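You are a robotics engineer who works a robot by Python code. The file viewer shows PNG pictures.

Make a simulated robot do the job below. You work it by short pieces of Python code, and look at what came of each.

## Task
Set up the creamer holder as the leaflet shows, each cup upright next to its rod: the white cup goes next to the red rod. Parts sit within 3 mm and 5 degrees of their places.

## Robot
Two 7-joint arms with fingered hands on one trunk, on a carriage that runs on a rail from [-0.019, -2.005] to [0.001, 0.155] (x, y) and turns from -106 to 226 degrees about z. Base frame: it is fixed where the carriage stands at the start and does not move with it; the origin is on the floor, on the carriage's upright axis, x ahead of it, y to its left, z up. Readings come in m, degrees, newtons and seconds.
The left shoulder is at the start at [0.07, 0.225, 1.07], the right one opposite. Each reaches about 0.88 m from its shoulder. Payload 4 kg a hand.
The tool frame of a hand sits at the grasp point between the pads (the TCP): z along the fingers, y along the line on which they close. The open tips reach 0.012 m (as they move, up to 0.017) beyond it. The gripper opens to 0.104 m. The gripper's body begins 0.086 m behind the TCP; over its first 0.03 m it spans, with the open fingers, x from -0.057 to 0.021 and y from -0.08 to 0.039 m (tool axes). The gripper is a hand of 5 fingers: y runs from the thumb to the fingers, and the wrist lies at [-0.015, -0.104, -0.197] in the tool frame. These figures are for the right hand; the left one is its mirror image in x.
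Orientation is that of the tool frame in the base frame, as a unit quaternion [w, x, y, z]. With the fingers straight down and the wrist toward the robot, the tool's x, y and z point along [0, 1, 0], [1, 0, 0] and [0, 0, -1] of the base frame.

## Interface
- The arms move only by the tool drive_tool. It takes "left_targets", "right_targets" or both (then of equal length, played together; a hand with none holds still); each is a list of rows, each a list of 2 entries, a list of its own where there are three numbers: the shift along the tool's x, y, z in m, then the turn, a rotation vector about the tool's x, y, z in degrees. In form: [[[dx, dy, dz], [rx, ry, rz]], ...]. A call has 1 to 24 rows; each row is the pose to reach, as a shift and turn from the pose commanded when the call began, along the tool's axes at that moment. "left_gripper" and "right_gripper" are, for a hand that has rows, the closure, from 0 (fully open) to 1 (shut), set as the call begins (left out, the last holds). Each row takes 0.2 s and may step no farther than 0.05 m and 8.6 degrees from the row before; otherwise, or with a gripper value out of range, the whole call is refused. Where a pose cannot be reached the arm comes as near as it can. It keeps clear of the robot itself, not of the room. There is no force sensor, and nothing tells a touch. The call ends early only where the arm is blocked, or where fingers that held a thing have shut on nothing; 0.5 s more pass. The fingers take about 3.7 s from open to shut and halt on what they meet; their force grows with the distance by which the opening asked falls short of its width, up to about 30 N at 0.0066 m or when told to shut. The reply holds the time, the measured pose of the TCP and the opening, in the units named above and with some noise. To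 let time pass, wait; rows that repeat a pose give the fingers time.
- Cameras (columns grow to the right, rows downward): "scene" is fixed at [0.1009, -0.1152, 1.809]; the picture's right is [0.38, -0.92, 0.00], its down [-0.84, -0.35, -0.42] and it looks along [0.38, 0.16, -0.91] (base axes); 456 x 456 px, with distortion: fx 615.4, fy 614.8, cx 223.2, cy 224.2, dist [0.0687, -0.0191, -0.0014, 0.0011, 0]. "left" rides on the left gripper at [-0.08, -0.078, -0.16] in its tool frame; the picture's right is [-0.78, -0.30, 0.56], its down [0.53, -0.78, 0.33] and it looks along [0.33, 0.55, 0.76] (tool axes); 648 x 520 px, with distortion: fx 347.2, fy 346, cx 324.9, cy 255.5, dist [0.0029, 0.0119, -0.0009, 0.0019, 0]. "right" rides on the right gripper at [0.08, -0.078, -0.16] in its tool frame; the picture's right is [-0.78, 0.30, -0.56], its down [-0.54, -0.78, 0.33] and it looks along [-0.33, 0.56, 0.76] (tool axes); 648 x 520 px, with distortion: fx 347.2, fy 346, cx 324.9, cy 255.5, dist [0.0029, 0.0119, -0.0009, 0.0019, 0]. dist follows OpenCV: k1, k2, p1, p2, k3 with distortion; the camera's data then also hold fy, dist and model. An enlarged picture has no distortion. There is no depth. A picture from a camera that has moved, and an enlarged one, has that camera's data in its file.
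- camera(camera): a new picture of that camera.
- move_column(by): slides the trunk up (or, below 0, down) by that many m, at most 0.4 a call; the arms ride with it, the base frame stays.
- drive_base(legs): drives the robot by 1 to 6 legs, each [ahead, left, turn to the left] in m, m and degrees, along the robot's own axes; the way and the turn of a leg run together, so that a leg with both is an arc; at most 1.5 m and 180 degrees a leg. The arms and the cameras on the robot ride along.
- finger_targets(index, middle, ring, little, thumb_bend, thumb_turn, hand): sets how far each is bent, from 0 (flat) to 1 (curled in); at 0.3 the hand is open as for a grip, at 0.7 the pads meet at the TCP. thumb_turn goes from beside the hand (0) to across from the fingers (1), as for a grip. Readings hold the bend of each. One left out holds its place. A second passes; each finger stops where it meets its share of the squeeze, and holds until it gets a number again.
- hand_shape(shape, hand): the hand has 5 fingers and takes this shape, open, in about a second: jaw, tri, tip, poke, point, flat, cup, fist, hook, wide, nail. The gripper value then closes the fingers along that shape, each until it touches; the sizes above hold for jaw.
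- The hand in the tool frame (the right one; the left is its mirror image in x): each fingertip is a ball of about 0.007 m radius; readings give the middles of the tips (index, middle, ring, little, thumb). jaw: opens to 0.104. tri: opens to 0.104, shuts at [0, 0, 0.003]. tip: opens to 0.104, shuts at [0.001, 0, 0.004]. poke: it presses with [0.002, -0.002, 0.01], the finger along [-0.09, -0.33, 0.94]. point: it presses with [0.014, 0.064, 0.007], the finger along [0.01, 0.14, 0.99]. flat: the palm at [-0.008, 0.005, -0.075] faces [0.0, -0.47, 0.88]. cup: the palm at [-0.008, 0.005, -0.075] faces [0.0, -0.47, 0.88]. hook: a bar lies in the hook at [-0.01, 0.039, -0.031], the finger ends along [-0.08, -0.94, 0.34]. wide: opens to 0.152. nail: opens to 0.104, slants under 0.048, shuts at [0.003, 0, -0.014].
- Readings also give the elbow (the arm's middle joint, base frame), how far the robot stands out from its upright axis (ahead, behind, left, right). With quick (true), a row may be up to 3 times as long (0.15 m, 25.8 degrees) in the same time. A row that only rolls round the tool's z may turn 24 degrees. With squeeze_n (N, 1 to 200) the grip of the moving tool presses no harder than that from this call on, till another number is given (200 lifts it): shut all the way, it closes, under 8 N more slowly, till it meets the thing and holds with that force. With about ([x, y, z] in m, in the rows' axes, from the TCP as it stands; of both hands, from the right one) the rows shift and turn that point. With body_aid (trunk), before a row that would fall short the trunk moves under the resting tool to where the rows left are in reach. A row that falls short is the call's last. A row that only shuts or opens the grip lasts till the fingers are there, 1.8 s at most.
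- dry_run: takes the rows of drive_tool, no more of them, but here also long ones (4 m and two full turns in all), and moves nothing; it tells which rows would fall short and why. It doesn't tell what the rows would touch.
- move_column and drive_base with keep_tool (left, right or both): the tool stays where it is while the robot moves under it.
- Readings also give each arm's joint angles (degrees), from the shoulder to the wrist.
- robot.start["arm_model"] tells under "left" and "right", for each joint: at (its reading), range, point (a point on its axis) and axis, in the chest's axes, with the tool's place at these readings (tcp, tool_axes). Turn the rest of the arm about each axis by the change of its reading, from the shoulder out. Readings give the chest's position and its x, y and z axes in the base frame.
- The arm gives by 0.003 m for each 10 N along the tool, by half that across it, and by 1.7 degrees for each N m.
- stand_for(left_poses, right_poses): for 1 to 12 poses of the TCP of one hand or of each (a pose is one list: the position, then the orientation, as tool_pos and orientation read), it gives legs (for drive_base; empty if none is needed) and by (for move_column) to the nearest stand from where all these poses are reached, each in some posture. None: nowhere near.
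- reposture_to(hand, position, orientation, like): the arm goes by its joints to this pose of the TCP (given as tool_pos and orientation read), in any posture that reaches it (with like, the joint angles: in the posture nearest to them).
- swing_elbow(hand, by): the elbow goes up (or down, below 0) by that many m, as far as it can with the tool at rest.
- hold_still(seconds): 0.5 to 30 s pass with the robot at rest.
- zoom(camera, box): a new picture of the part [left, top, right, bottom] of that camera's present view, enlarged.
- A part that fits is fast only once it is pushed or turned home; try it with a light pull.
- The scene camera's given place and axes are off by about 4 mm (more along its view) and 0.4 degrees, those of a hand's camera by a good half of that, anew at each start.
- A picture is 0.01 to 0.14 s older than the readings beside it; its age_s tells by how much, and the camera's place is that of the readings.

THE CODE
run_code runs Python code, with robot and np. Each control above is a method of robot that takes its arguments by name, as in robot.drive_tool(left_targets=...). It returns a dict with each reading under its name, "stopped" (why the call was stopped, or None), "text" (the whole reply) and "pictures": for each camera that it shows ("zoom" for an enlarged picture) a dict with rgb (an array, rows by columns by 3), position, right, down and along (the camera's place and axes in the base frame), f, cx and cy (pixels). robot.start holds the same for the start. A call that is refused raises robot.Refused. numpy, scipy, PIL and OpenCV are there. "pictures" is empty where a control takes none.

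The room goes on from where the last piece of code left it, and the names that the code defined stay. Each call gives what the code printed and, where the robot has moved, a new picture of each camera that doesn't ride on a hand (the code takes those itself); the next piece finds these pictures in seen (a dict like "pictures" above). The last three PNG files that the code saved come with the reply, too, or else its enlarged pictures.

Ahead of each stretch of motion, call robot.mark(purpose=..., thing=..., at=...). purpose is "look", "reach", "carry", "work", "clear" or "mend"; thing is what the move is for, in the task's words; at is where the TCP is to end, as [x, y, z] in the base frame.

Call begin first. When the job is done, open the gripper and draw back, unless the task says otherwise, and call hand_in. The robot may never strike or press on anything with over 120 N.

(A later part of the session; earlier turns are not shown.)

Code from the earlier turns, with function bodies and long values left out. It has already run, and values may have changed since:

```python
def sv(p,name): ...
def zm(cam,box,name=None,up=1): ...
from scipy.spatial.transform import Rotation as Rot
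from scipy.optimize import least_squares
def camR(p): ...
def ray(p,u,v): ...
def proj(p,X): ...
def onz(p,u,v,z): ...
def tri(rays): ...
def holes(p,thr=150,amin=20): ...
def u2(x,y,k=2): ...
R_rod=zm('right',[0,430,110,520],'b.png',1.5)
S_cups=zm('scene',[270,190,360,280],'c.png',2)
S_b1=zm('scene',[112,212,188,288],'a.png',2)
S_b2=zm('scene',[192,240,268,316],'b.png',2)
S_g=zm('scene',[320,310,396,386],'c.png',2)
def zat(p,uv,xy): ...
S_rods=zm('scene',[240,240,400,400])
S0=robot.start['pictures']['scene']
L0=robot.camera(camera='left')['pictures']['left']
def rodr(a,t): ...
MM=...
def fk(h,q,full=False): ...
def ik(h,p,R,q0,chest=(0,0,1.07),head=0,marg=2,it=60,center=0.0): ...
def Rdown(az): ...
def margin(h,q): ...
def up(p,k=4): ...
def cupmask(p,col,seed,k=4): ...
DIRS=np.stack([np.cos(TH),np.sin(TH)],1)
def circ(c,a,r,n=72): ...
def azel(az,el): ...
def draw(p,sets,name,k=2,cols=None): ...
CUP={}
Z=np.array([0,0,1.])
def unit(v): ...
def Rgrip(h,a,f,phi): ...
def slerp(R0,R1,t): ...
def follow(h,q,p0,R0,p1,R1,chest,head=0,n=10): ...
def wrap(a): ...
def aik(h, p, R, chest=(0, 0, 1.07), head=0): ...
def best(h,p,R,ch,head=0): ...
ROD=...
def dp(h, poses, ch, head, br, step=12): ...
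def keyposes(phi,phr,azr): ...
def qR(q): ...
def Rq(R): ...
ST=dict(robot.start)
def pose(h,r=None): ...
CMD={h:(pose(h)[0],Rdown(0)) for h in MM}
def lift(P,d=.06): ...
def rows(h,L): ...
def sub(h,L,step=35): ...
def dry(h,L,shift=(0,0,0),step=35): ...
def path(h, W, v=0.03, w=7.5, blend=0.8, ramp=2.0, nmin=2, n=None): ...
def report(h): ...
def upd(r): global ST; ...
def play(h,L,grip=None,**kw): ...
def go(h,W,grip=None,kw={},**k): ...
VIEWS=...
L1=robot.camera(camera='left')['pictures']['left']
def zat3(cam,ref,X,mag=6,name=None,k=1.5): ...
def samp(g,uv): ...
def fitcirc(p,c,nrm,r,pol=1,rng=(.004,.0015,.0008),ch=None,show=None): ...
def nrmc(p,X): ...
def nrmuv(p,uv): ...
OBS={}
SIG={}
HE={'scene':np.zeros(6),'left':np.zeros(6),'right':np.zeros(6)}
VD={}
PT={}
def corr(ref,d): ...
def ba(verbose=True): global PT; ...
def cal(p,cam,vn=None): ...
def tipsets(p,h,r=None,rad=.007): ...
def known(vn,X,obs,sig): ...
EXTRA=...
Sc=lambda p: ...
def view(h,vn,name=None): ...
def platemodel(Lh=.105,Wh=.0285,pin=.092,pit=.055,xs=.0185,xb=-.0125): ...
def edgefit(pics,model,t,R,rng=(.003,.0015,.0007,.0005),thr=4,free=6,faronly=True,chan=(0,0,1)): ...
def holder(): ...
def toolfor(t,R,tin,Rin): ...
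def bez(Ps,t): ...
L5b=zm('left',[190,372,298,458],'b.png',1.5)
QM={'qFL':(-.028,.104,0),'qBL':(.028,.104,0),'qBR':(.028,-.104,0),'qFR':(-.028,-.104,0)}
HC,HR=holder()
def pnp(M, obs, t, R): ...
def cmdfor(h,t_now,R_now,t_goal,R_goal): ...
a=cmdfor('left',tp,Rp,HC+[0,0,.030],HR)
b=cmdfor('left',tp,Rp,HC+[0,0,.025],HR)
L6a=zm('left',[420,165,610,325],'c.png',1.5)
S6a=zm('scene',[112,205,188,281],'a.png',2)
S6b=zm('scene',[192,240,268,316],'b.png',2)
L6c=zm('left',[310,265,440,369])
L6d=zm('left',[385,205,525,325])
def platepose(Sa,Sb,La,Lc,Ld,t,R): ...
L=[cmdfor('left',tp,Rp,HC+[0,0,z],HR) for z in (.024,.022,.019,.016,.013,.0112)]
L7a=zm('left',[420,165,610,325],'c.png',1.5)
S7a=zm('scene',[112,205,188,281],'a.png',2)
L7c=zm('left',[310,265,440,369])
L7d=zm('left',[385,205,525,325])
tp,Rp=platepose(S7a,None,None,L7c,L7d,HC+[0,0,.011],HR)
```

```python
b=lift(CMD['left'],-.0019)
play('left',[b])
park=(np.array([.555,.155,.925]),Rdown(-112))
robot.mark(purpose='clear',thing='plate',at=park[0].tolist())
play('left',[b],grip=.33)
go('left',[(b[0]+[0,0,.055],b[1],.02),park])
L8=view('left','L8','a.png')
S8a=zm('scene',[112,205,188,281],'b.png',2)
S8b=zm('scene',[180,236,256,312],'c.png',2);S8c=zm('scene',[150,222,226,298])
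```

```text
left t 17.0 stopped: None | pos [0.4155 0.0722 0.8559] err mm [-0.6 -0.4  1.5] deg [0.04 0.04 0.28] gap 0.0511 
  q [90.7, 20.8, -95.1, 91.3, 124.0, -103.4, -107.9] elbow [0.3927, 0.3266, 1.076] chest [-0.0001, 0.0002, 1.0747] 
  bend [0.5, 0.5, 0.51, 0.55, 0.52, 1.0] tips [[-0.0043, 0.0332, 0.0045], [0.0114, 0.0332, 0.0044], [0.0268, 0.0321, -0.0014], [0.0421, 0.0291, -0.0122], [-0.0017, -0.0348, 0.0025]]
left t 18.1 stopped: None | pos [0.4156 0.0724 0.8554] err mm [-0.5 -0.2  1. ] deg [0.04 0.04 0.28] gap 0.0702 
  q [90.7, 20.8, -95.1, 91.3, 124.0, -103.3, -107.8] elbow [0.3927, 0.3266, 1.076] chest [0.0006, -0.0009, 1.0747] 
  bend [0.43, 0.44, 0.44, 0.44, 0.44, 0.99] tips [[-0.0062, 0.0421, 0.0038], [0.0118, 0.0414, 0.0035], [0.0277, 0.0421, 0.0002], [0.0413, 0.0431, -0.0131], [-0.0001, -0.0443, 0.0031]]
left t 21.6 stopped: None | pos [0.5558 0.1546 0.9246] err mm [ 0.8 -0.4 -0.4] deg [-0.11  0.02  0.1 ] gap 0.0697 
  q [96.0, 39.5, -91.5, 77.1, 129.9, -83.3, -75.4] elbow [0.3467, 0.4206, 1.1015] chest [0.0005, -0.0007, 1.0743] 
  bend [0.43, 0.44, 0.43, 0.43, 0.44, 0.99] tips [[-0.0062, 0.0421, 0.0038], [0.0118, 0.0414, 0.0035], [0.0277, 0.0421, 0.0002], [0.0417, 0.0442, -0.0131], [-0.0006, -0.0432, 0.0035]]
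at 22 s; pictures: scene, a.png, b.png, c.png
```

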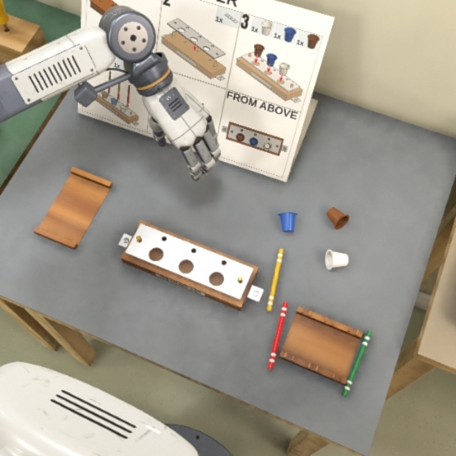

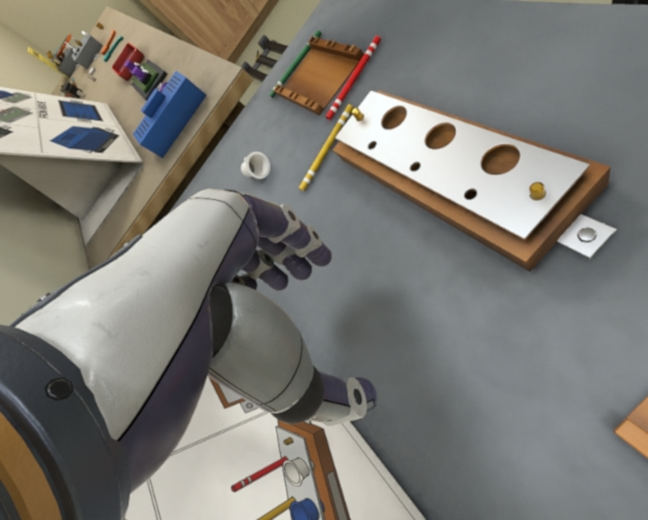

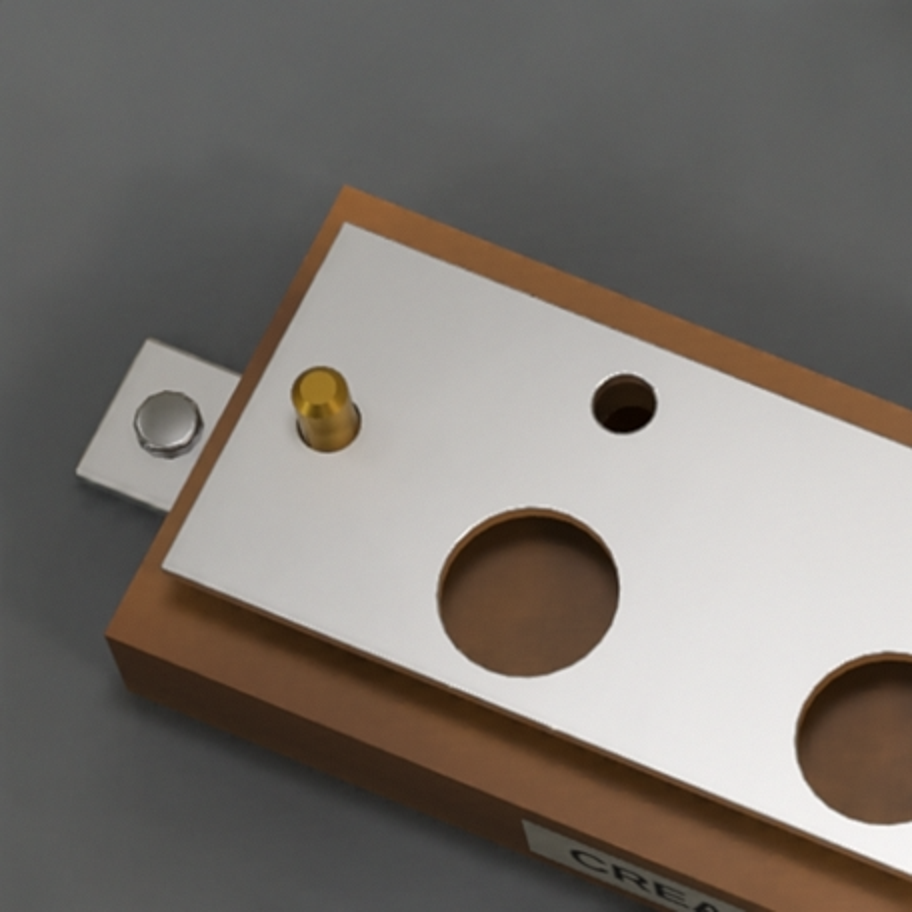

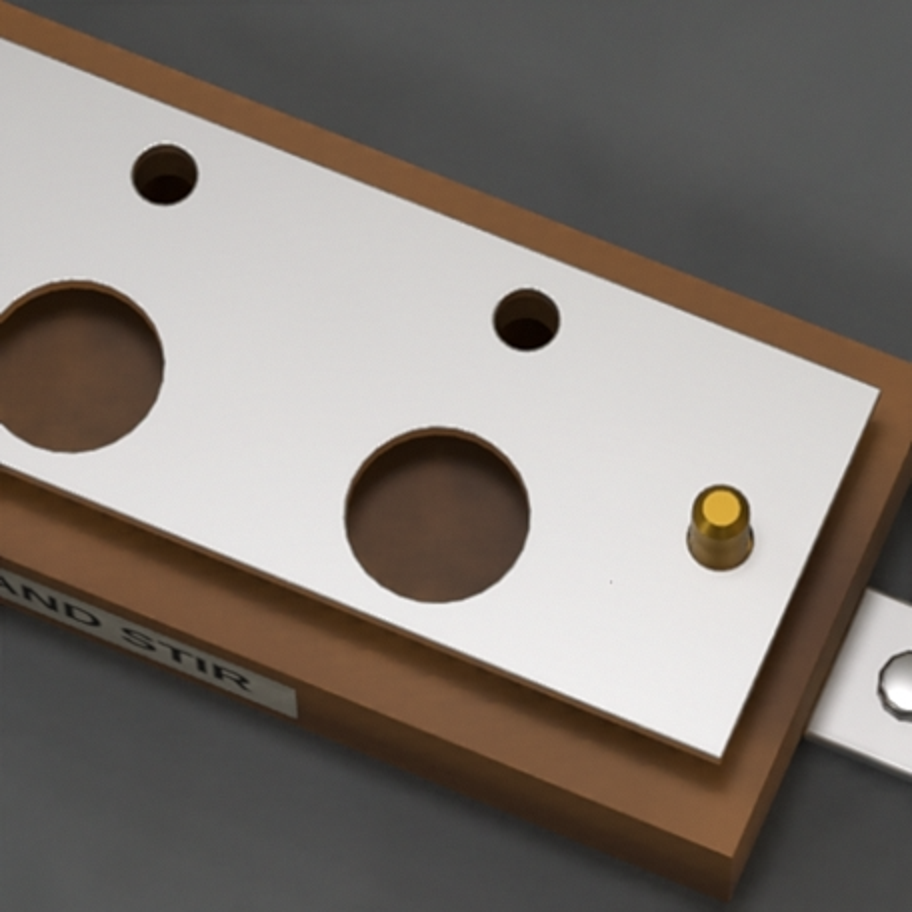

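```python
L8a=zm('left',[470,135,640,272],'a.png',1.5);L8b=zm('left',[328,80,468,192],'b.png',1.5);L8c=zm('left',[262,25,392,129],'c.png',1.5)
L8d=zm('left',[230,120,338,206])
HM={f'{k}{i}':(x,.055*(1-i),r_) for i in range(3) for k,x,r_ in [('s',.019,.0046),('c',-.012,.0127)]}
def holeobs(vn,p,names,name=None,rng=(.003,.001,.0006)):
    p=cal(p,VIEWS[vn]['cam']);sh=[]
    for n in names:
        x,y,r_=HM[n];c0=PT.get(n,HC+HR@[x,y,.011]);c,rr,e,k=fitcirc(p,c0,Z,r_,ch=[-.2,0,1],rng=rng,show=sh);OBS[vn,n]=nrmc(p,c);SIG[n]=.12;print(vn,n,(HR.T@(c-HC)*1e3).round(2),round(rr*1e3,2),round(e,3),k)
    if name: draw(p,sh,name,1.5)
holeobs('S',S8a,['s0','c0']);holeobs('S',S8c,['s1','c1']);holeobs('S',S8b,['s2','c2'])
holeobs('L8',zm('left',[440,130,548,216]),['s0','c0']);holeobs('L8',L8b,['s1','c1','s2','c2'])
```

```text
S s0 [18.92 54.84 11.  ] 4.55 0.036 72
S c0 [-12.1   54.84  11.  ] 12.71 0.034 72
S s1 [18.89 -0.17 11.  ] 4.57 0.038 72
S c1 [-12.15  -0.16  11.  ] 12.71 0.034 72
S s2 [ 18.96 -55.23  11.  ] 4.6 0.028 72
S c2 [-12.1 -55.2  11. ] 12.73 0.027 72
L8 s0 [19.48 53.19 11.  ] 4.61 0.037 72
L8 c0 [-11.51  53.34  11.  ] 12.68 0.033 72
L8 s1 [19.4  -2.01 11.  ] 4.56 0.054 72
L8 c1 [-11.58  -1.83  11.  ] 12.65 0.053 72
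L8 s2 [ 19.35 -57.26  11.  ] 4.56 0.079 72
L8 c2 [-11.68 -57.03  11.  ] 12.66 0.071 72
at 22 s; pictures: a.png, b.png, c.png
```

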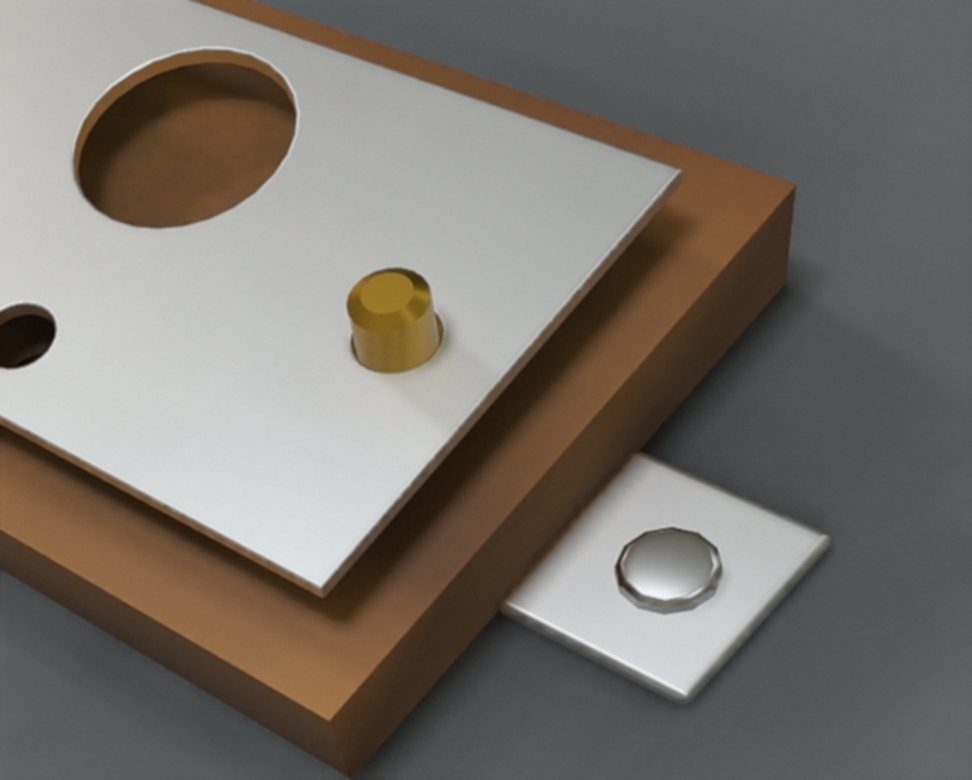

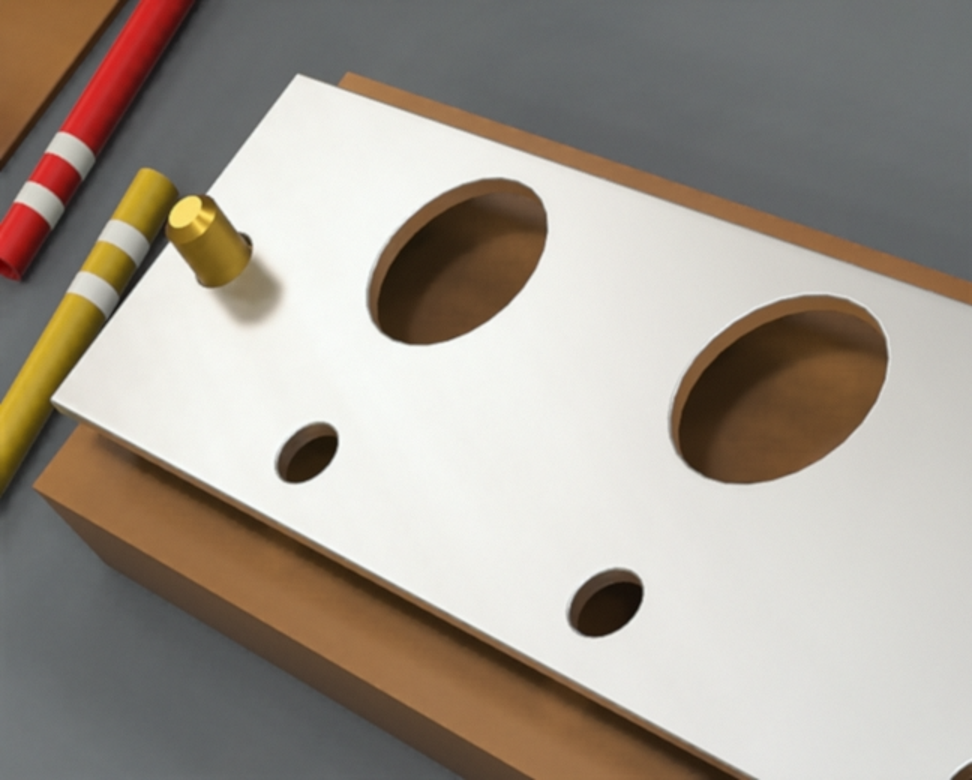

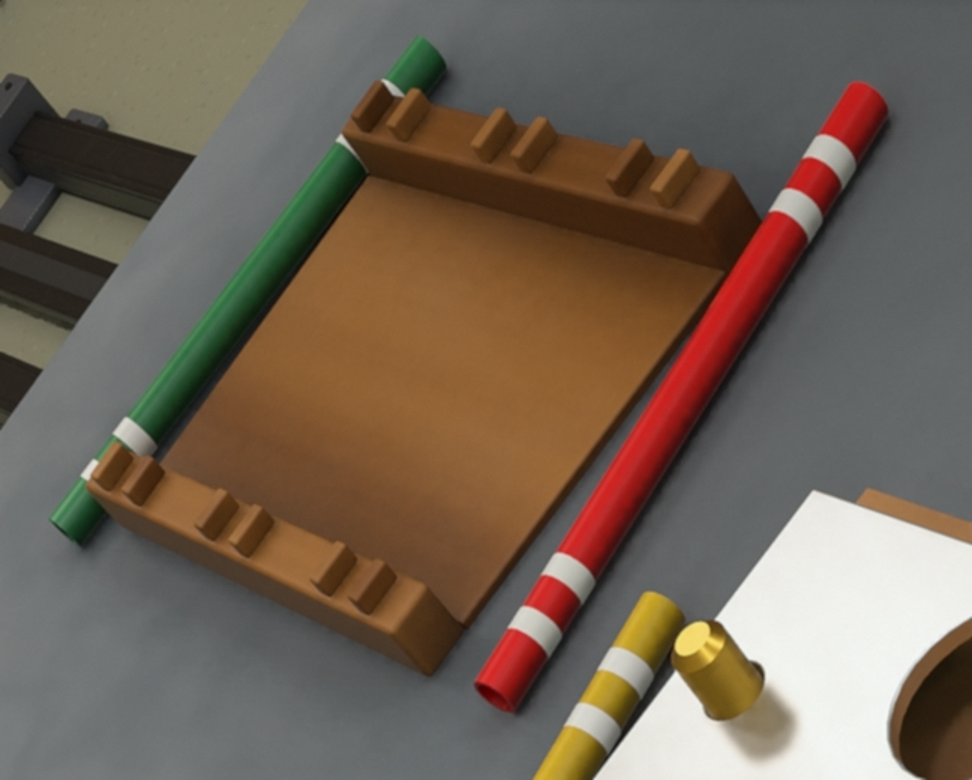

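```python
OBS['L8','bBL']=nrmuv(L8a,u2(331,721,1.5));OBS['L8','bFL']=nrmuv(L8a,u2(796,187,1.5));OBS['L8','bBR']=nrmuv(L8b,u2(32,486,1.5));OBS['L8','bFR']=nrmuv(L8b,u2(346,71,1.5))
OBS['S','bFL']=nrmuv(S_b1,u2(105,553));OBS['S','bFR']=nrmuv(S_b2,u2(587,807))
OBS['L7','bBL']=nrmuv(L7a,u2(870,517,1.5));OBS['L7','bFL']=nrmuv(L7a,u2(380,15,1.5));OBS['L6','bBL']=nrmuv(L6a,u2(850,559,1.5))
OBS['S','pinL']=nrmuv(S_b1,u2(319,303));OBS['S','pinR']=nrmuv(S_b2,u2(577,460));OBS['L8','pinL']=nrmuv(L8a,u2(387,293,1.5));OBS['L8','pinR']=nrmuv(L8b,u2(185,212,1.5));OBS['L7','pinL']=nrmuv(L7a,u2(414,222,1.5))
OBS['L8','rk1']=nrmuv(L8c,u2(86,486,1.5));SIG['rk1']=.5
OBS['L8','rA']=nrmuv(L8c,u2(495,697,1.5));OBS['L5','rA']=nrmuv(L5b,u2(128,587,1.5));OBS['S','rA']=nrmuv(S_rods,u2(262,357));SIG['rA']=.4
OBS['L8','gA']=nrmuv(L8c,u2(66,531,1.5));OBS['S','gA']=nrmuv(S_g,u2(595,262));OBS['R0','gA']=nrmuv(R_rod,u2(494,229,1.5));SIG['gA']=.4
for n in ['qFL','qBL','qBR']:SIG[n]=.4
ba();HC,HR=holder();print(HC)
print(zat(cal(L8a,'left','L8'),u2(787,283,1.5),PT['bFL']),zat(cal(L8b,'left','L8'),u2(107,565,1.5),PT['bBR']),zat(cal(L7a,'left','L7'),u2(847,591,1.5),PT['bBL']))
```

```text
scene [-0.11 -0.03 -3.19 -0.19 -0.2   0.11] +- [1.85 1.94 1.28 0.1  0.1  0.11]
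left [ 0.82  1.18 -2.49  0.15 -0.07  0.17] +- [0.42 0.35 0.45 0.08 0.08 0.08]
right [-1.96 -0.37 -2.12 -0.05 -0.15  0.1 ] +- [1.51 1.4  1.44 0.17 0.19 0.18]
L0 [-0.24 -0.09  0.17  0.03 -0.05  0.01]
R0 [-0.03 -0.01 -0.01 -0.   -0.01  0.  ]
L1 [ 0.13  0.11  0.37 -0.01 -0.   -0.01]
L2 [ 0.23 -0.22 -0.11  0.02  0.02 -0.01]
L4 [-0.3  -0.06 -0.15  0.   -0.01  0.02]
L5 [-0.1   0.1  -0.15 -0.    0.    0.03]
L6 [-0.04 -0.28  0.05  0.02 -0.01 -0.01]
L7 [-0.05  0.63  0.1  -0.04 -0.01  0.02]
L8 [ 0.45 -0.22 -0.25 -0.    0.06 -0.03]
b0 [0.4364 0.1362 0.8426] [0.2 0.2 0.6]
b1 [0.4357 0.0813 0.8426] [0.2 0.2 0.6]
bBL [0.4561 0.1908 0.8427] [0.2 0.2 0.6]
bBR [ 0.4532 -0.0288  0.8426] [0.4 0.3 0.6]
bFL [0.3803 0.1918 0.8426] [0.3 0.3 0.6]
bFR [ 0.3776 -0.0277  0.8427] [0.4 0.3 0.6]
brim [ 0.5863 -0.1317  0.841 ] [1.7 0.5 2.9]
c0 [0.4051 0.1363 0.8546] [0.2 0.2 0.6]
c1 [0.4043 0.0813 0.8545] [0.2 0.2 0.6]
c2 [0.4036 0.0264 0.8545] [0.3 0.3 0.6]
gA [ 0.4242 -0.2335  0.8243] [0.8 0.6 0.8]
p0 [0.5137 0.265  0.8346] [0.3 0.2 0.9]
p1 [0.5028 0.2249 0.8324] [0.3 0.3 0.9]
p2 [0.5331 0.2314 0.8322] [0.3 0.3 1. ]
p3 [0.5143 0.1713 0.8289] [0.2 0.2 0.7]
p4 [0.5446 0.1777 0.8287] [0.2 0.3 0.8]
p5 [0.5257 0.1176 0.8254] [0.2 0.2 0.8]
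p6 [0.5561 0.124  0.8253] [0.3 0.2 0.8]
p7 [0.5521 0.0854 0.8229] [0.3 0.2 0.8]
pBR [0.5826 0.0796 0.8225] [0.3 0.3 0.9]
pinL [0.4181 0.1734 0.8662] [0.2 0.2 0.6]
pinR [ 0.4155 -0.0104  0.8656] [0.4 0.3 0.6]
qBL [0.4459 0.1856 0.8785] [0.3 0.4 1.1]
qBR [ 0.4423 -0.0216  0.8827] [0.4 0.4 0.8]
qFL [0.3881 0.1866 0.876 ] [0.4 0.4 0.9]
qc0 [0.4043 0.1377 0.8782] [0.2 0.3 0.7]
qpl [0.4167 0.1744 0.878 ] [0.2 0.3 0.7]
qs0 [0.4351 0.1372 0.8794] [0.2 0.2 0.7]
rA [ 0.4188 -0.0915  0.8246] [0.5 0.5 0.8]
rk1 [ 0.4173 -0.2228  0.8319] [0.8 0.6 0.9]
rk2 [ 0.4077 -0.2229  0.8315] [0.8 0.5 1.2]
s0 [0.436  0.1358 0.8548] [0.2 0.2 0.6]
s1 [0.4353 0.0809 0.8547] [0.2 0.2 0.6]
s2 [0.4345 0.0259 0.8546] [0.3 0.2 0.6]
wrim [ 0.5132 -0.1339  0.839 ] [1.  0.4 1.9]
big res {}
pitch 0.054932228948797776
[0.4167 0.0816 0.8426]
[0.3803 0.1918 0.8204] [ 0.4532 -0.0288  0.8207] [0.4562 0.1908 0.8216]
at 22 s; pictures: none, as the robot has not moved
```

```python
zt=0.8206
for p,s in [(S_b1,1)]:
    draw(Sc(p),[circ(HC+s*.092*HR[:,1]+[0,0,z],Z,.007,36) for z in (0,.0095)],'a.png')
l0,l1=cal(L0,'left','L0'),cal(L1,'left','L1')
A=tri([ray(Sc(S0),244.5,21),ray(l0,405,95)])[0];B=tri([ray(Sc(S0),287,181),ray(l1,637,122)])[0];C_=onz(Sc(S0),78,112,B[2]);LN=unit(np.cross(A-B,C_-B));LP=B
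print(A,B,C_,LN)
def fitcup(p,col,seed,az0,tab):
    c=cupmask(p,col,seed);sup=(c@DIRS.T).max(0)
    def model(x):
        X,Y,az,rr,rb,H=x;el=np.degrees(np.arctan((rr-rb)/(H-0.0005)));a=azel(az,el);top=np.array([X,Y,zt+rr*np.cos(np.radians(el))])
        return top,a,np.r_[circ(top,a,rr),circ(top-H*a,a,rb)]
    f=lambda x:(proj(p,model(x)[2])@DIRS.T).max(0)-sup
    X0=onz(p,*seed,zt+.015)+.017*azel(az0,0)
    s=least_squares(f,[X0[0],X0[1],az0,.017,.010,.030],x_scale=[.001,.001,1,.001,.001,.001],loss='cauchy',f_scale=.3)
    top,a,P=model(s.x);u=unit(np.cross(Z,a));v=np.cross(a,u)
    s2=least_squares(lambda y:proj(p,top+.0205*(np.cos(y[0])*v+np.sin(y[0])*u))[0]-tab,[0.]);td=np.cos(s2.x[0])*v+np.sin(s2.x[0])*u
    print(col,s.x,np.std(s.fun).round(2),top,'tab',np.degrees(s2.x),s2.fun);return dict(top=top,a=a,tab=td)
for col,seed,az0,tab in [('white',(350,350),116,(645,645)),('blue',(90,160),22,(207,222)),('brown',(330,130),-124,(711,266))]:
    CUP[col]=fitcup(Sc(S_cups),col,seed,az0,u2(*tab))
SPH={'wrist':([-.015,-.104,-.197],.06),'flange':([-.015,-.056,-.133],.045),'cam':([.084,-.085,-.169],.03),'palm1':([.0,-.005,-.075],.028),'palm2':([-.036,.005,-.075],.025),'thb':([.0,-.04,-.06],.022),'kn1':([-.045,.015,-.035],.012),'kn2':([-.028,.015,-.03],.012),'kn3':([-.011,.015,-.03],.012)}
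def clear(P):
    p,R=P;return {n:(round(float((p+R@c-LP)@LN-r)*1e3),round(float((p+R@c)[2]-zt-r)*1e3)) for n,(c,r) in SPH.items()}
for col in CUP:
  for phi in [30,35,40,45]:
    c=CUP[col];R=Rgrip('right',c['a'],-Z,phi);P=(c['top']-.009*c['a']-.004*R[:,2],R);print(col,phi,clear(P))
```

```text
[0.7577 0.1234 1.0482] [ 0.635  -0.0151  0.8219] [0.6247 0.4069 0.8219] [-0.8733 -0.0214  0.4866]
white [  0.5139  -0.1335 116.2494   0.0171   0.0099   0.0302] 0.11 [ 0.5139 -0.1335  0.8372] tab [-5.4873] [-0.307   0.0608]
blue [ 0.5668 -0.04   22.8686  0.0168  0.01    0.03  ] 0.38 [ 0.5668 -0.04    0.8369] tab [-6.887] [ 0.0166 -0.9009]
brown [   0.5882   -0.1318 -123.9236    0.0169    0.0096    0.03  ] 0.14 [ 0.5882 -0.1318  0.837 ] tab [-10.179] [0.0577 0.0751]
white 30 {'wrist': (245, 152), 'flange': (186, 105), 'cam': (266, 127), 'palm1': (133, 62), 'palm2': (120, 75), 'thb': (158, 54), 'kn1': (100, 53), 'kn2': (101, 43), 'kn3': (105, 38)}
white 35 {'wrist': (249, 147), 'flange': (189, 103), 'cam': (264, 115), 'palm1': (134, 60), 'palm2': (123, 76), 'thb': (159, 52), 'kn1': (103, 55), 'kn2': (103, 44), 'kn3': (106, 38)}
white 40 {'wrist': (253, 141), 'flange': (191, 99), 'cam': (262, 102), 'palm1': (135, 57), 'palm2': (126, 76), 'thb': (160, 50), 'kn1': (106, 57), 'kn2': (105, 45), 'kn3': (107, 38)}
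white 45 {'wrist': (255, 134), 'flange': (193, 94), 'cam': (259, 88), 'palm1': (135, 54), 'palm2': (128, 76), 'thb': (160, 47), 'kn1': (109, 59), 'kn2': (107, 46), 'kn3': (108, 37)}
blue 30 {'wrist': (106, 151), 'flange': (91, 105), 'cam': (33, 125), 'palm1': (65, 62), 'palm2': (98, 75), 'thb': (79, 54), 'kn1': (107, 53), 'kn2': (90, 43), 'kn3': (75, 38)}
blue 35 {'wrist': (90, 146), 'flange': (81, 102), 'cam': (17, 113), 'palm1': (59, 60), 'palm2': (92, 76), 'thb': (74, 52), 'kn1': (105, 55), 'kn2': (88, 44), 'kn3': (72, 38)}
blue 40 {'wrist': (74, 140), 'flange': (70, 98), 'cam': (3, 100), 'palm1': (52, 57), 'palm2': (86, 76), 'thb': (69, 49), 'kn1': (102, 57), 'kn2': (85, 45), 'kn3': (69, 38)}
blue 45 {'wrist': (57, 133), 'flange': (58, 93), 'cam': (-12, 86), 'palm1': (46, 53), 'palm2': (80, 75), 'thb': (63, 47), 'kn1': (99, 59), 'kn2': (83, 46), 'kn3': (67, 37)}
brown 30 {'wrist': (28, 152), 'flange': (38, 105), 'cam': (89, 127), 'palm1': (62, 62), 'palm2': (59, 75), 'thb': (34, 54), 'kn1': (52, 52), 'kn2': (55, 43), 'kn3': (61, 38)}
brown 35 {'wrist': (35, 147), 'flange': (43, 102), 'cam': (90, 115), 'palm1': (64, 60), 'palm2': (63, 76), 'thb': (35, 52), 'kn1': (55, 55), 'kn2': (57, 44), 'kn3': (62, 38)}
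brown 40 {'wrist': (40, 141), 'flange': (47, 99), 'cam': (89, 103), 'palm1': (66, 57), 'palm2': (67, 76), 'thb': (37, 50), 'kn1': (59, 57), 'kn2': (60, 45), 'kn3': (64, 38)}
brown 45 {'wrist': (45, 134), 'flange': (50, 94), 'cam': (87, 89), 'palm1': (67, 54), 'palm2': (71, 76), 'thb': (38, 47), 'kn1': (62, 59), 'kn2': (62, 46), 'kn3': (65, 37)}
at 22 s; pictures: a.png
```

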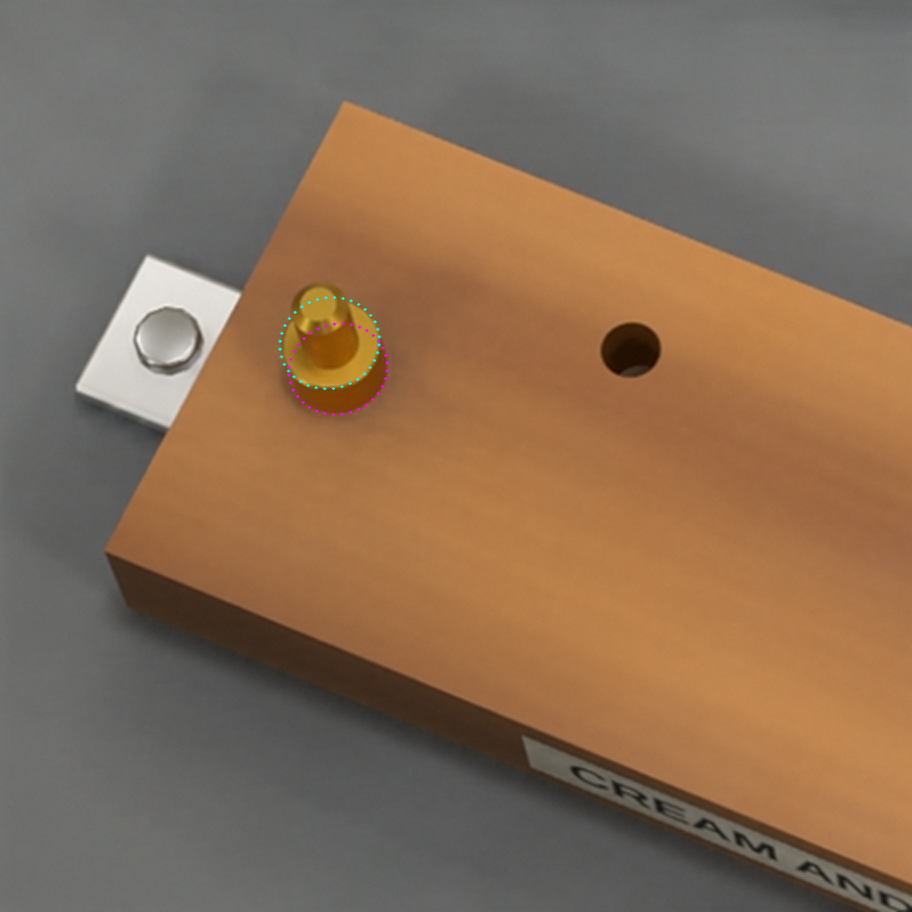

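```python
slot={'white':2,'blue':1,'brown':0,'r':2,'y':1,'g':0}
for n,a,b in [('y',(239,53),(167,400)),('r',(262,357),(174,732)),('g',(738,523),(594,884))]:
    ROD[n]=(onz(Sc(S_rods),*u2(*a),zt+.004),onz(Sc(S_rods),*u2(*b),zt+.004));print(n,ROD[n],np.linalg.norm(ROD[n][0]-ROD[n][1]))
def cupframe(c): f=-c['tab'];return np.stack([f,np.cross(c['a'],f),c['a']],1)
def cupposes(col,phi,d=.009):
    c=CUP[col];R=Rgrip('right',c['a'],-Z,phi);p=c['top']-d*c['a']-.004*R[:,2]
    tin,Rin=R.T@(c['top']-p),R.T@cupframe(c);return (p,R),toolfor(PT[f'c{slot[col]}']+[0,0,.018],HR,tin,Rin)
def rodposes(col,phi,azr,d=.03):
    A,B=ROD[col];a=unit(A-B);R=Rgrip('right',a,-Z,phi);R2=Rgrip('right',Z,azel(azr,0),phi)
    return (A-d*a+.01*R[:,2],R),(PT[f's{slot[col]}']+[0,0,.08-d]+.01*R2[:,2],R2)
for by in [.08,.11,.15]:
    for col,phi in [('white',40),('white',50),('blue',33),('brown',40),('brown',50)]:
        A,B=cupposes(col,phi);pre=[lift(P,.1) for P in cupposes('blue',33)] if col=='brown' else []
        print(by,col,phi,dry('right',pre+[lift(A),A,lift(A),lift(B,.05),B],(0,by,0))[:170])
    for col in 'ryg':
      for azr in [0,-25]:
        A,B=rodposes(col,30,azr);print(by,col,azr,dry('right',[lift(A),A,lift(A,.08),lift(B,.06),B],(0,by,0))[:170])
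```

```text
y (array([ 0.5058, -0.0523,  0.8246]), array([ 0.3962, -0.0705,  0.8246])) 0.11108113713536631
r (array([ 0.4188, -0.0914,  0.8246]), array([ 0.3077, -0.106 ,  0.8246])) 0.11209803183182597
g (array([ 0.4243, -0.2337,  0.8246]), array([ 0.3128, -0.2267,  0.8246])) 0.11170663529085101
0.08 white 40 [9 rows] every row is in reach
0.08 white 50 [9 rows] every row is in reach
0.08 blue 33 [8 rows] right hand would fall short: row 8 (row 8: the arm would meet the robot's body; short by 0.025 m and 0.0 degrees; the last pose is in reach with the trunk moved 
0.08 brown 40 [16 rows] right hand would fall short: row 15, 16 (row 15: the arm would meet the robot's body; short by 0.014 m and 6.0 degrees; the last pose is in reach with the trunk
0.08 brown 50 [16 rows] every row is in reach
0.08 r 0 [9 rows] every row is in reach
0.08 r -25 [9 rows] every row is in reach
0.08 y 0 [9 rows] every row is in reach
0.08 y -25 [9 rows] right hand would fall short: row 8, 9 (row 8: the arm would meet the robot's body; short by 0.007 m and 4.0 degrees; no clear posture reaches the last pose from 
0.08 g 0 [9 rows] right hand would fall short: row 8, 9 (row 8: the arm would meet the robot's body; short by 0.006 m and 2.0 degrees; the last pose is in reach with the trunk mov
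0.08 g -25 [9 rows] right hand would fall short: row 8, 9 (row 8: the arm would meet the robot's body; short by 0.045 m and 12.0 degrees; no clear posture reaches the last pose from
0.11 white 40 [9 rows] every row is in reach
0.11 white 50 [9 rows] every row is in reach
0.11 blue 33 [8 rows] every row is in reach
0.11 brown 40 [16 rows] right hand would fall short: row 16 (row 16: the arm would meet the robot's body; short by 0.012 m and 0.0 degrees; the last pose is in reach with the trunk mov
0.11 brown 50 [16 rows] every row is in reach
0.11 r 0 [9 rows] every row is in reach
0.11 r -25 [9 rows] every row is in reach
0.11 y 0 [9 rows] every row is in reach
0.11 y -25 [9 rows] every row is in reach
0.11 g 0 [9 rows] every row is in reach
0.11 g -25 [9 rows] right hand would fall short: row 8, 9 (row 8: the arm would meet the robot's body; short by 0.025 m and 6.0 degrees; no clear posture reaches the last pose from 
0.15 white 40 [9 rows] right hand would fall short: row 6, 7, 8 (row 6: joint 4 at its end (1 is at the shoulder); short by 0.028 m and 18.0 degrees; another posture of the arm reaches
0.15 white 50 [9 rows] every row is in reach
0.15 blue 33 [8 rows] every row is in reach
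0.15 brown 40 [16 rows] every row is in reach
0.15 brown 50 [16 rows] every row is in reach
0.15 r 0 [9 rows] every row is in reach
0.15 r -25 [9 rows] every row is in reach
0.15 y 0 [9 rows] every row is in reach
0.15 y -25 [9 rows] every row is in reach
0.15 g 0 [9 rows] every row is in reach
0.15 g -25 [9 rows] right hand would fall short: row 8, 9 (row 8: the arm would meet the robot's body; short by 0.003 m and 1.0 degrees; the last pose is in reach with the trunk mov
at 22 s; pictures: scene
```

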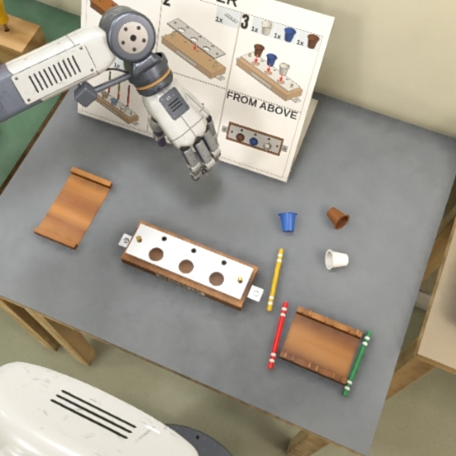

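```python
A,B=cupposes('white',48)
robot.mark(purpose='reach',thing='white cup',at=A[0].tolist())
old={h:pose(h) for h in MM}
r=upd(robot.drive_base(legs=[[0,.13,0]]));print(r['text'])
r=upd(robot.hand_shape(shape='tip',hand='right'));print(r['text'])
for h in MM: print(pose(h)[0]-old[h][0]);CMD[h]=pose(h)
R1=view('right','R1','a.png');L9=view('left','L9','b.png')
```

```text
time_s: 23.6
left_tool_pos: [0.5557, 0.2849, 0.9255]
left_orientation: [0.002, 0.981, -0.193, 0.0]
left_finger_gap: 0.0697
left_shape: jaw
left_bend: [0.43, 0.44, 0.43, 0.43, 0.44, 0.99]
left_fingertips: [[-0.0062, 0.0421, 0.0038], [0.0118, 0.0414, 0.0035], [0.0277, 0.0421, 0.0002], [0.0417, 0.0442, -0.0131], [-0.0006, -0.0432, 0.0035]]
left_joint angles: [96.0, 39.5, -91.5, 77.1, 129.9, -83.3, -75.5]
left_elbow: [0.3438, 0.5543, 1.1043]
right_tool_pos: [0.5466, -0.17, 1.1613]
right_orientation: [0.0, 0.707, 0.707, 0.001]
right_finger_gap: 0.1037
right_shape: jaw
right_bend: [0.3, 0.3, 0.3, 0.3, 0.3, 0.97]
right_fingertips: [[0.0057, 0.0583, 0.0029], [-0.0111, 0.0595, 0.0037], [-0.0281, 0.0585, 0.0], [-0.0429, 0.0567, -0.0188], [0.0004, -0.0587, 0.0016]]
right_joint angles: [99.0, 50.0, -49.4, 94.5, -107.0, 109.0, -144.7]
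right_elbow: [0.2946, -0.3458, 1.1226]
trunk travel left (down, up): [-0.569, 0.371]
robot x, y, heading: [0.0005, 0.1295, -0.5]
stands out: [0.667, 0.228, 0.494, 2.358]
chest position: [0.0005, 0.1303, 1.0744]
chest axes: [[1.0, -0.0017, -0.0001], [0.0017, 1.0, 0.0004], [0.0001, -0.0004, 1.0]]
time_s: 24.5
left_tool_pos: [0.5565, 0.2856, 0.9252]
left_orientation: [0.002, 0.981, -0.193, 0.0]
left_finger_gap: 0.0697
left_shape: jaw
left_bend: [0.43, 0.44, 0.43, 0.43, 0.44, 0.99]
left_fingertips: [[-0.0062, 0.0421, 0.0038], [0.0118, 0.0414, 0.0035], [0.0277, 0.0421, 0.0002], [0.0417, 0.0442, -0.0131], [-0.0006, -0.0432, 0.0035]]
left_joint angles: [96.0, 39.5, -91.5, 77.2, 129.9, -83.3, -75.5]
left_elbow: [0.3438, 0.5543, 1.1043]
right_tool_pos: [0.5464, -0.1696, 1.1615]
right_orientation: [0.0, 0.708, 0.706, 0.001]
right_finger_gap: 0.1028
right_shape: tip
right_bend: [0.31, 0.9, 0.93, 0.92, 0.3, 0.97]
right_fingertips: [[0.0006, 0.0586, 0.0027], [-0.0091, -0.0038, -0.0416], [-0.0244, -0.0067, -0.0515], [-0.0367, -0.008, -0.0559], [0.0004, -0.0587, 0.0016]]
right_joint angles: [99.0, 50.0, -49.4, 94.5, -107.0, 109.0, -144.7]
right_elbow: [0.2953, -0.3445, 1.122]
trunk travel left (down, up): [-0.569, 0.371]
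robot x, y, heading: [0.0005, 0.1297, -0.5]
stands out: [0.667, 0.228, 0.494, 2.358]
chest position: [0.0004, 0.1307, 1.0744]
chest axes: [[1.0, -0.0016, 0.0], [0.0016, 1.0, 0.0], [0.0, 0.0, 1.0]]
[0.0007 0.131  0.0006]
[-0.0009  0.1302  0.001 ]
at 24 s; pictures: scene, a.png, b.png
```

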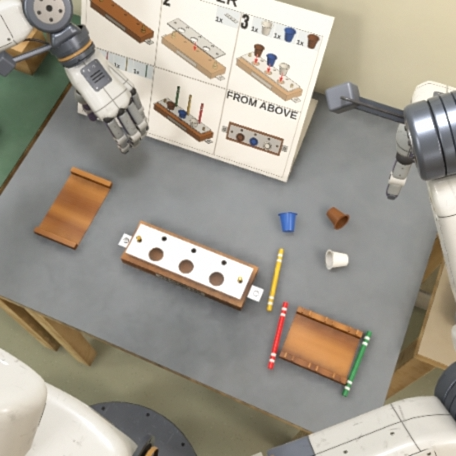

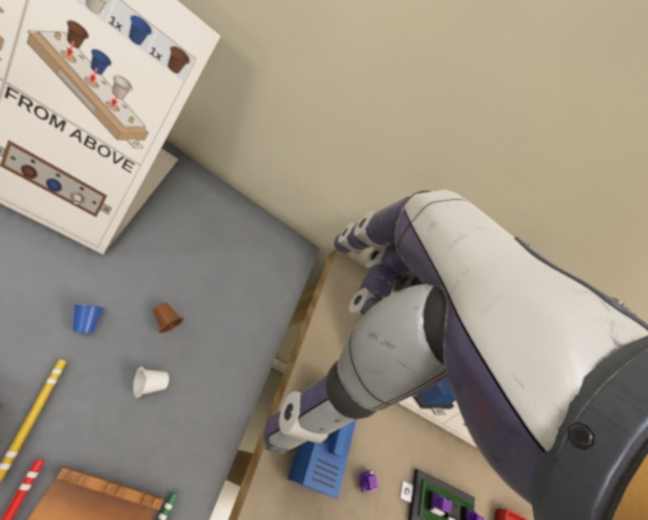

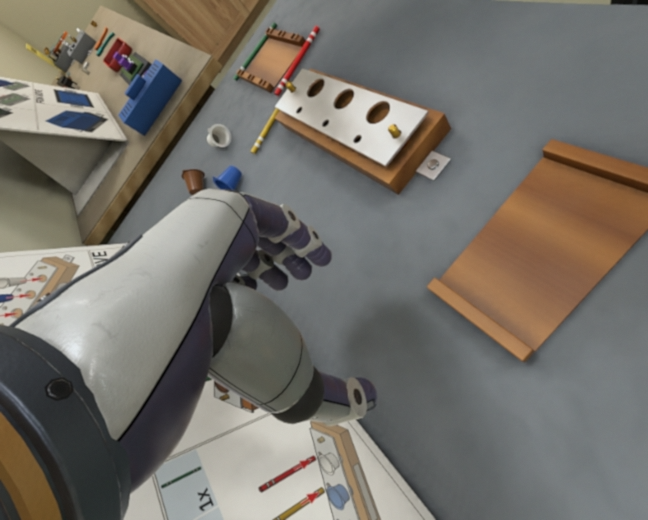

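```python
L9a=zm('left',[345,95,465,191],'a.png',1.5);L9b=zm('left',[265,60,373,146],'b.png',1.5)
holeobs('L9',L9a,['s0','c0']);holeobs('L9',L9b,['s1','c1','s2','c2'])
R1f=zm('right',[300,195,450,315]);draw(R1f,tipsets(R1f,'right'),'c.png',1.5)
R1c=zm('right',[50,285,200,405]);R1d=zm('right',[0,380,190,520]);L9c=zm('left',[165,115,273,201])
```

```text
L9 s0 [18.55 56.06 12.14] 4.52 0.082 72
L9 c0 [-12.14  55.99  12.03] 12.54 0.073 72
L9 s1 [18.55  1.27 12.05] 4.5 0.091 72
L9 c1 [-12.18   1.18  11.92] 12.53 0.082 72
L9 s2 [ 18.6  -53.64  11.98] 4.52 0.114 72
L9 c2 [-12.2  -53.63  11.87] 12.5 0.078 72
at 24 s; pictures: a.png, b.png, c.png
```

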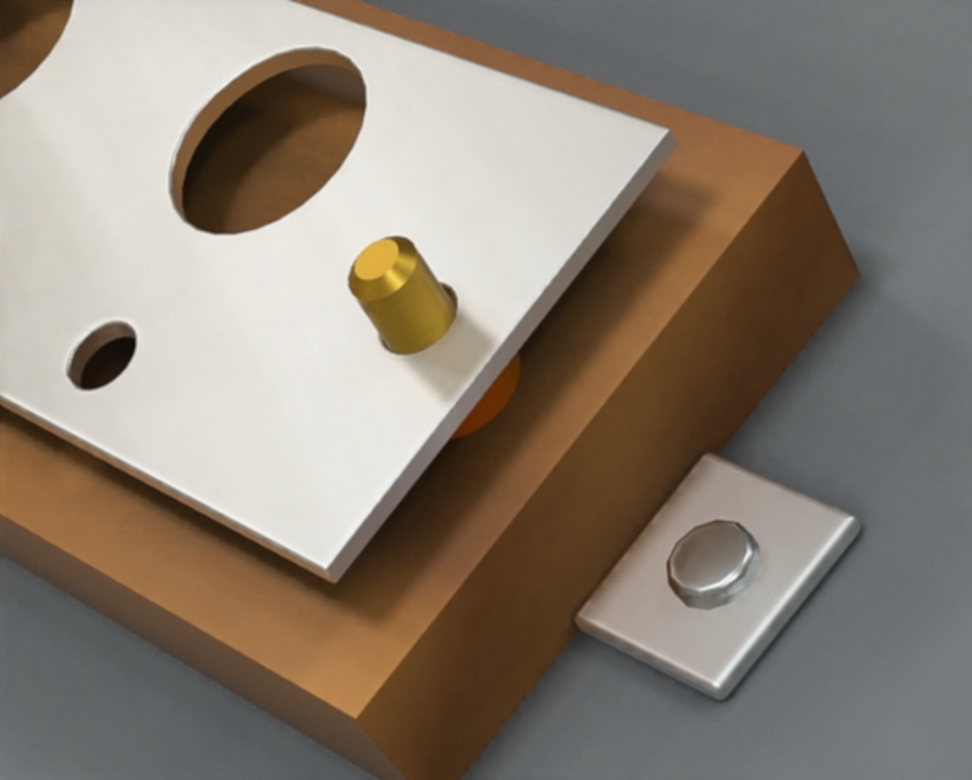

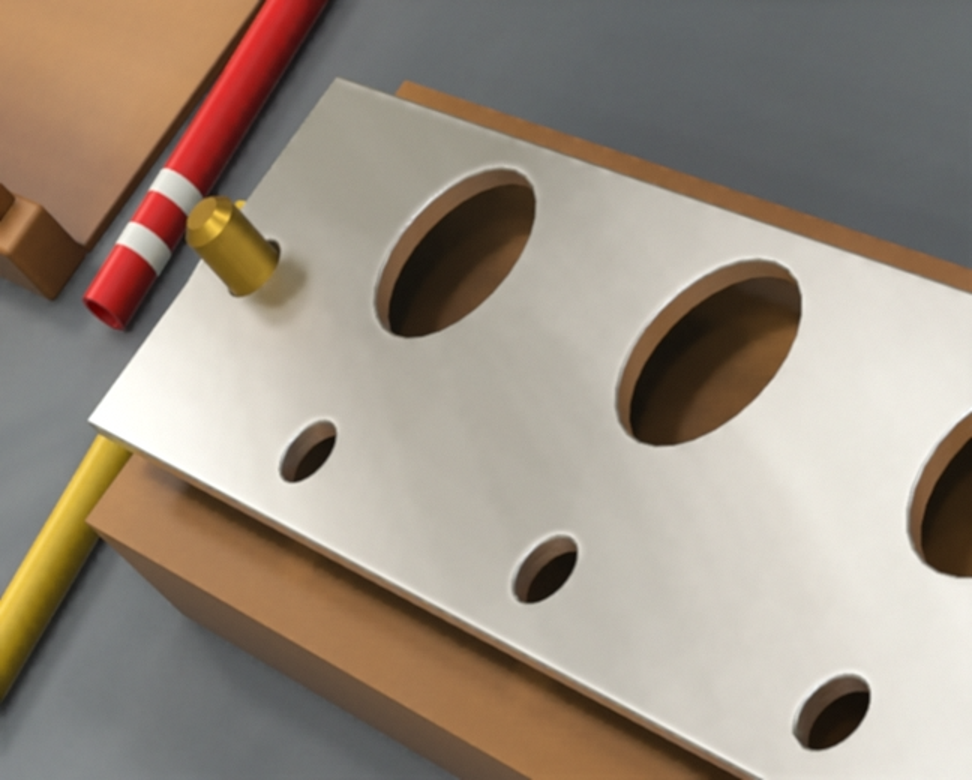

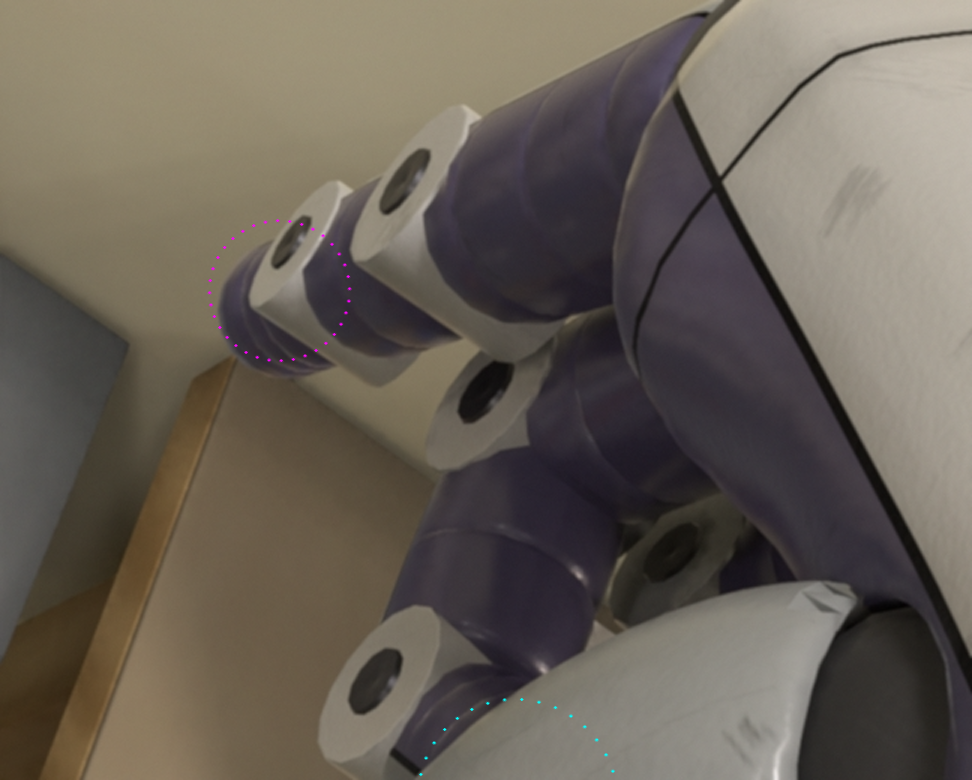

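```python
OBS['L9','bBL']=nrmuv(L9a,u2(356,718,1.5));OBS['L9','bFL']=nrmuv(L9a,u2(805,150,1.5));OBS['L9','bBR']=nrmuv(L9b,u2(85,521,1.5));OBS['L9','bFR']=nrmuv(L9b,u2(404,81,1.5))
OBS['L9','pinL']=nrmuv(L9a,u2(377,259,1.5));OBS['L9','pinR']=nrmuv(L9b,u2(203,213,1.5));OBS['L9','rA']=nrmuv(L9b,u2(103,315,1.5))
def intool(p,uv,h,x):
    P,R=pose(h);o,d=ray(p,*uv);o=R.T@(o-P);d=R.T@d;return o+d*(x-o[0])/d[0]
for n,uv,x in [('mid PIP',(487,391),-.001),('mid DIP',(376,681),-.001),('ring PIP',(672,551),-.018),('idx PIP',(404,180),.011),('idx DIP',(292,240),.009)]:print(n,intool(R1f,u2(*uv,1.5),'right',x))
P,R=pose('right');EXTRA.append(known('R1',P+R@np.array(ST['right_fingertips'][0]),nrmuv(R1f,u2(287,308,1.5)),.6))
ba(False);print(HE,VD['L9'])
A,B=cupposes('white',48)
pre=(A[0]-.035*A[1][:,2]+[0,0,.012],A[1])
go('right',[(pre[0]+[0,0,.05],A[1],.04),(pre[0],A[1],.025)],grip=1-.044/.104,kw=dict(squeeze_n=5))
R2=view('right','R2','a.png');sv(robot.camera(camera='left')['pictures']['left'],'b.png')
```

```text
mid PIP [-0.001   0.0302 -0.0361]
mid DIP [-0.001   0.0039 -0.0323]
ring PIP [-0.018   0.0233 -0.0418]
idx PIP [ 0.011   0.0454 -0.0339]
idx DIP [ 0.009   0.0507 -0.0136]
{'scene': array([-0.2172,  0.4539, -4.0855, -0.1611, -0.1899,  0.0106]), 'left': array([ 0.8013,  1.196 , -2.6191,  0.1352, -0.1057,  0.0925]), 'right': array([-0.7445, -1.8346, -2.606 , -0.1293, -0.1222,  0.0727])} [-0.2726 -0.2237 -0.0315  0.0207 -0.0096 -0.0156]
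right t 27.4 stopped: None | pos [ 0.5077 -0.1233  0.8789] err mm [-0.4 -1.7 -0.4] deg [ 0.13 -0.19  0.17] gap 0.0437 
  q [75.8, 59.8, -79.4, 132.7, -144.8, 86.6, -146.3] elbow [0.2544, -0.3797, 1.0341] chest [0.0015, 0.1322, 1.0753] 
  bend [0.53, 0.93, 0.95, 0.96, 0.53, 1.0] tips [[0.0004, 0.0295, 0.0043], [-0.0082, -0.0042, -0.0469], [-0.0249, -0.0071, -0.0544], [-0.0363, -0.008, -0.062], [0.0001, -0.0295, 0.0028]]
at 27 s; pictures: scene, a.png, b.png
```

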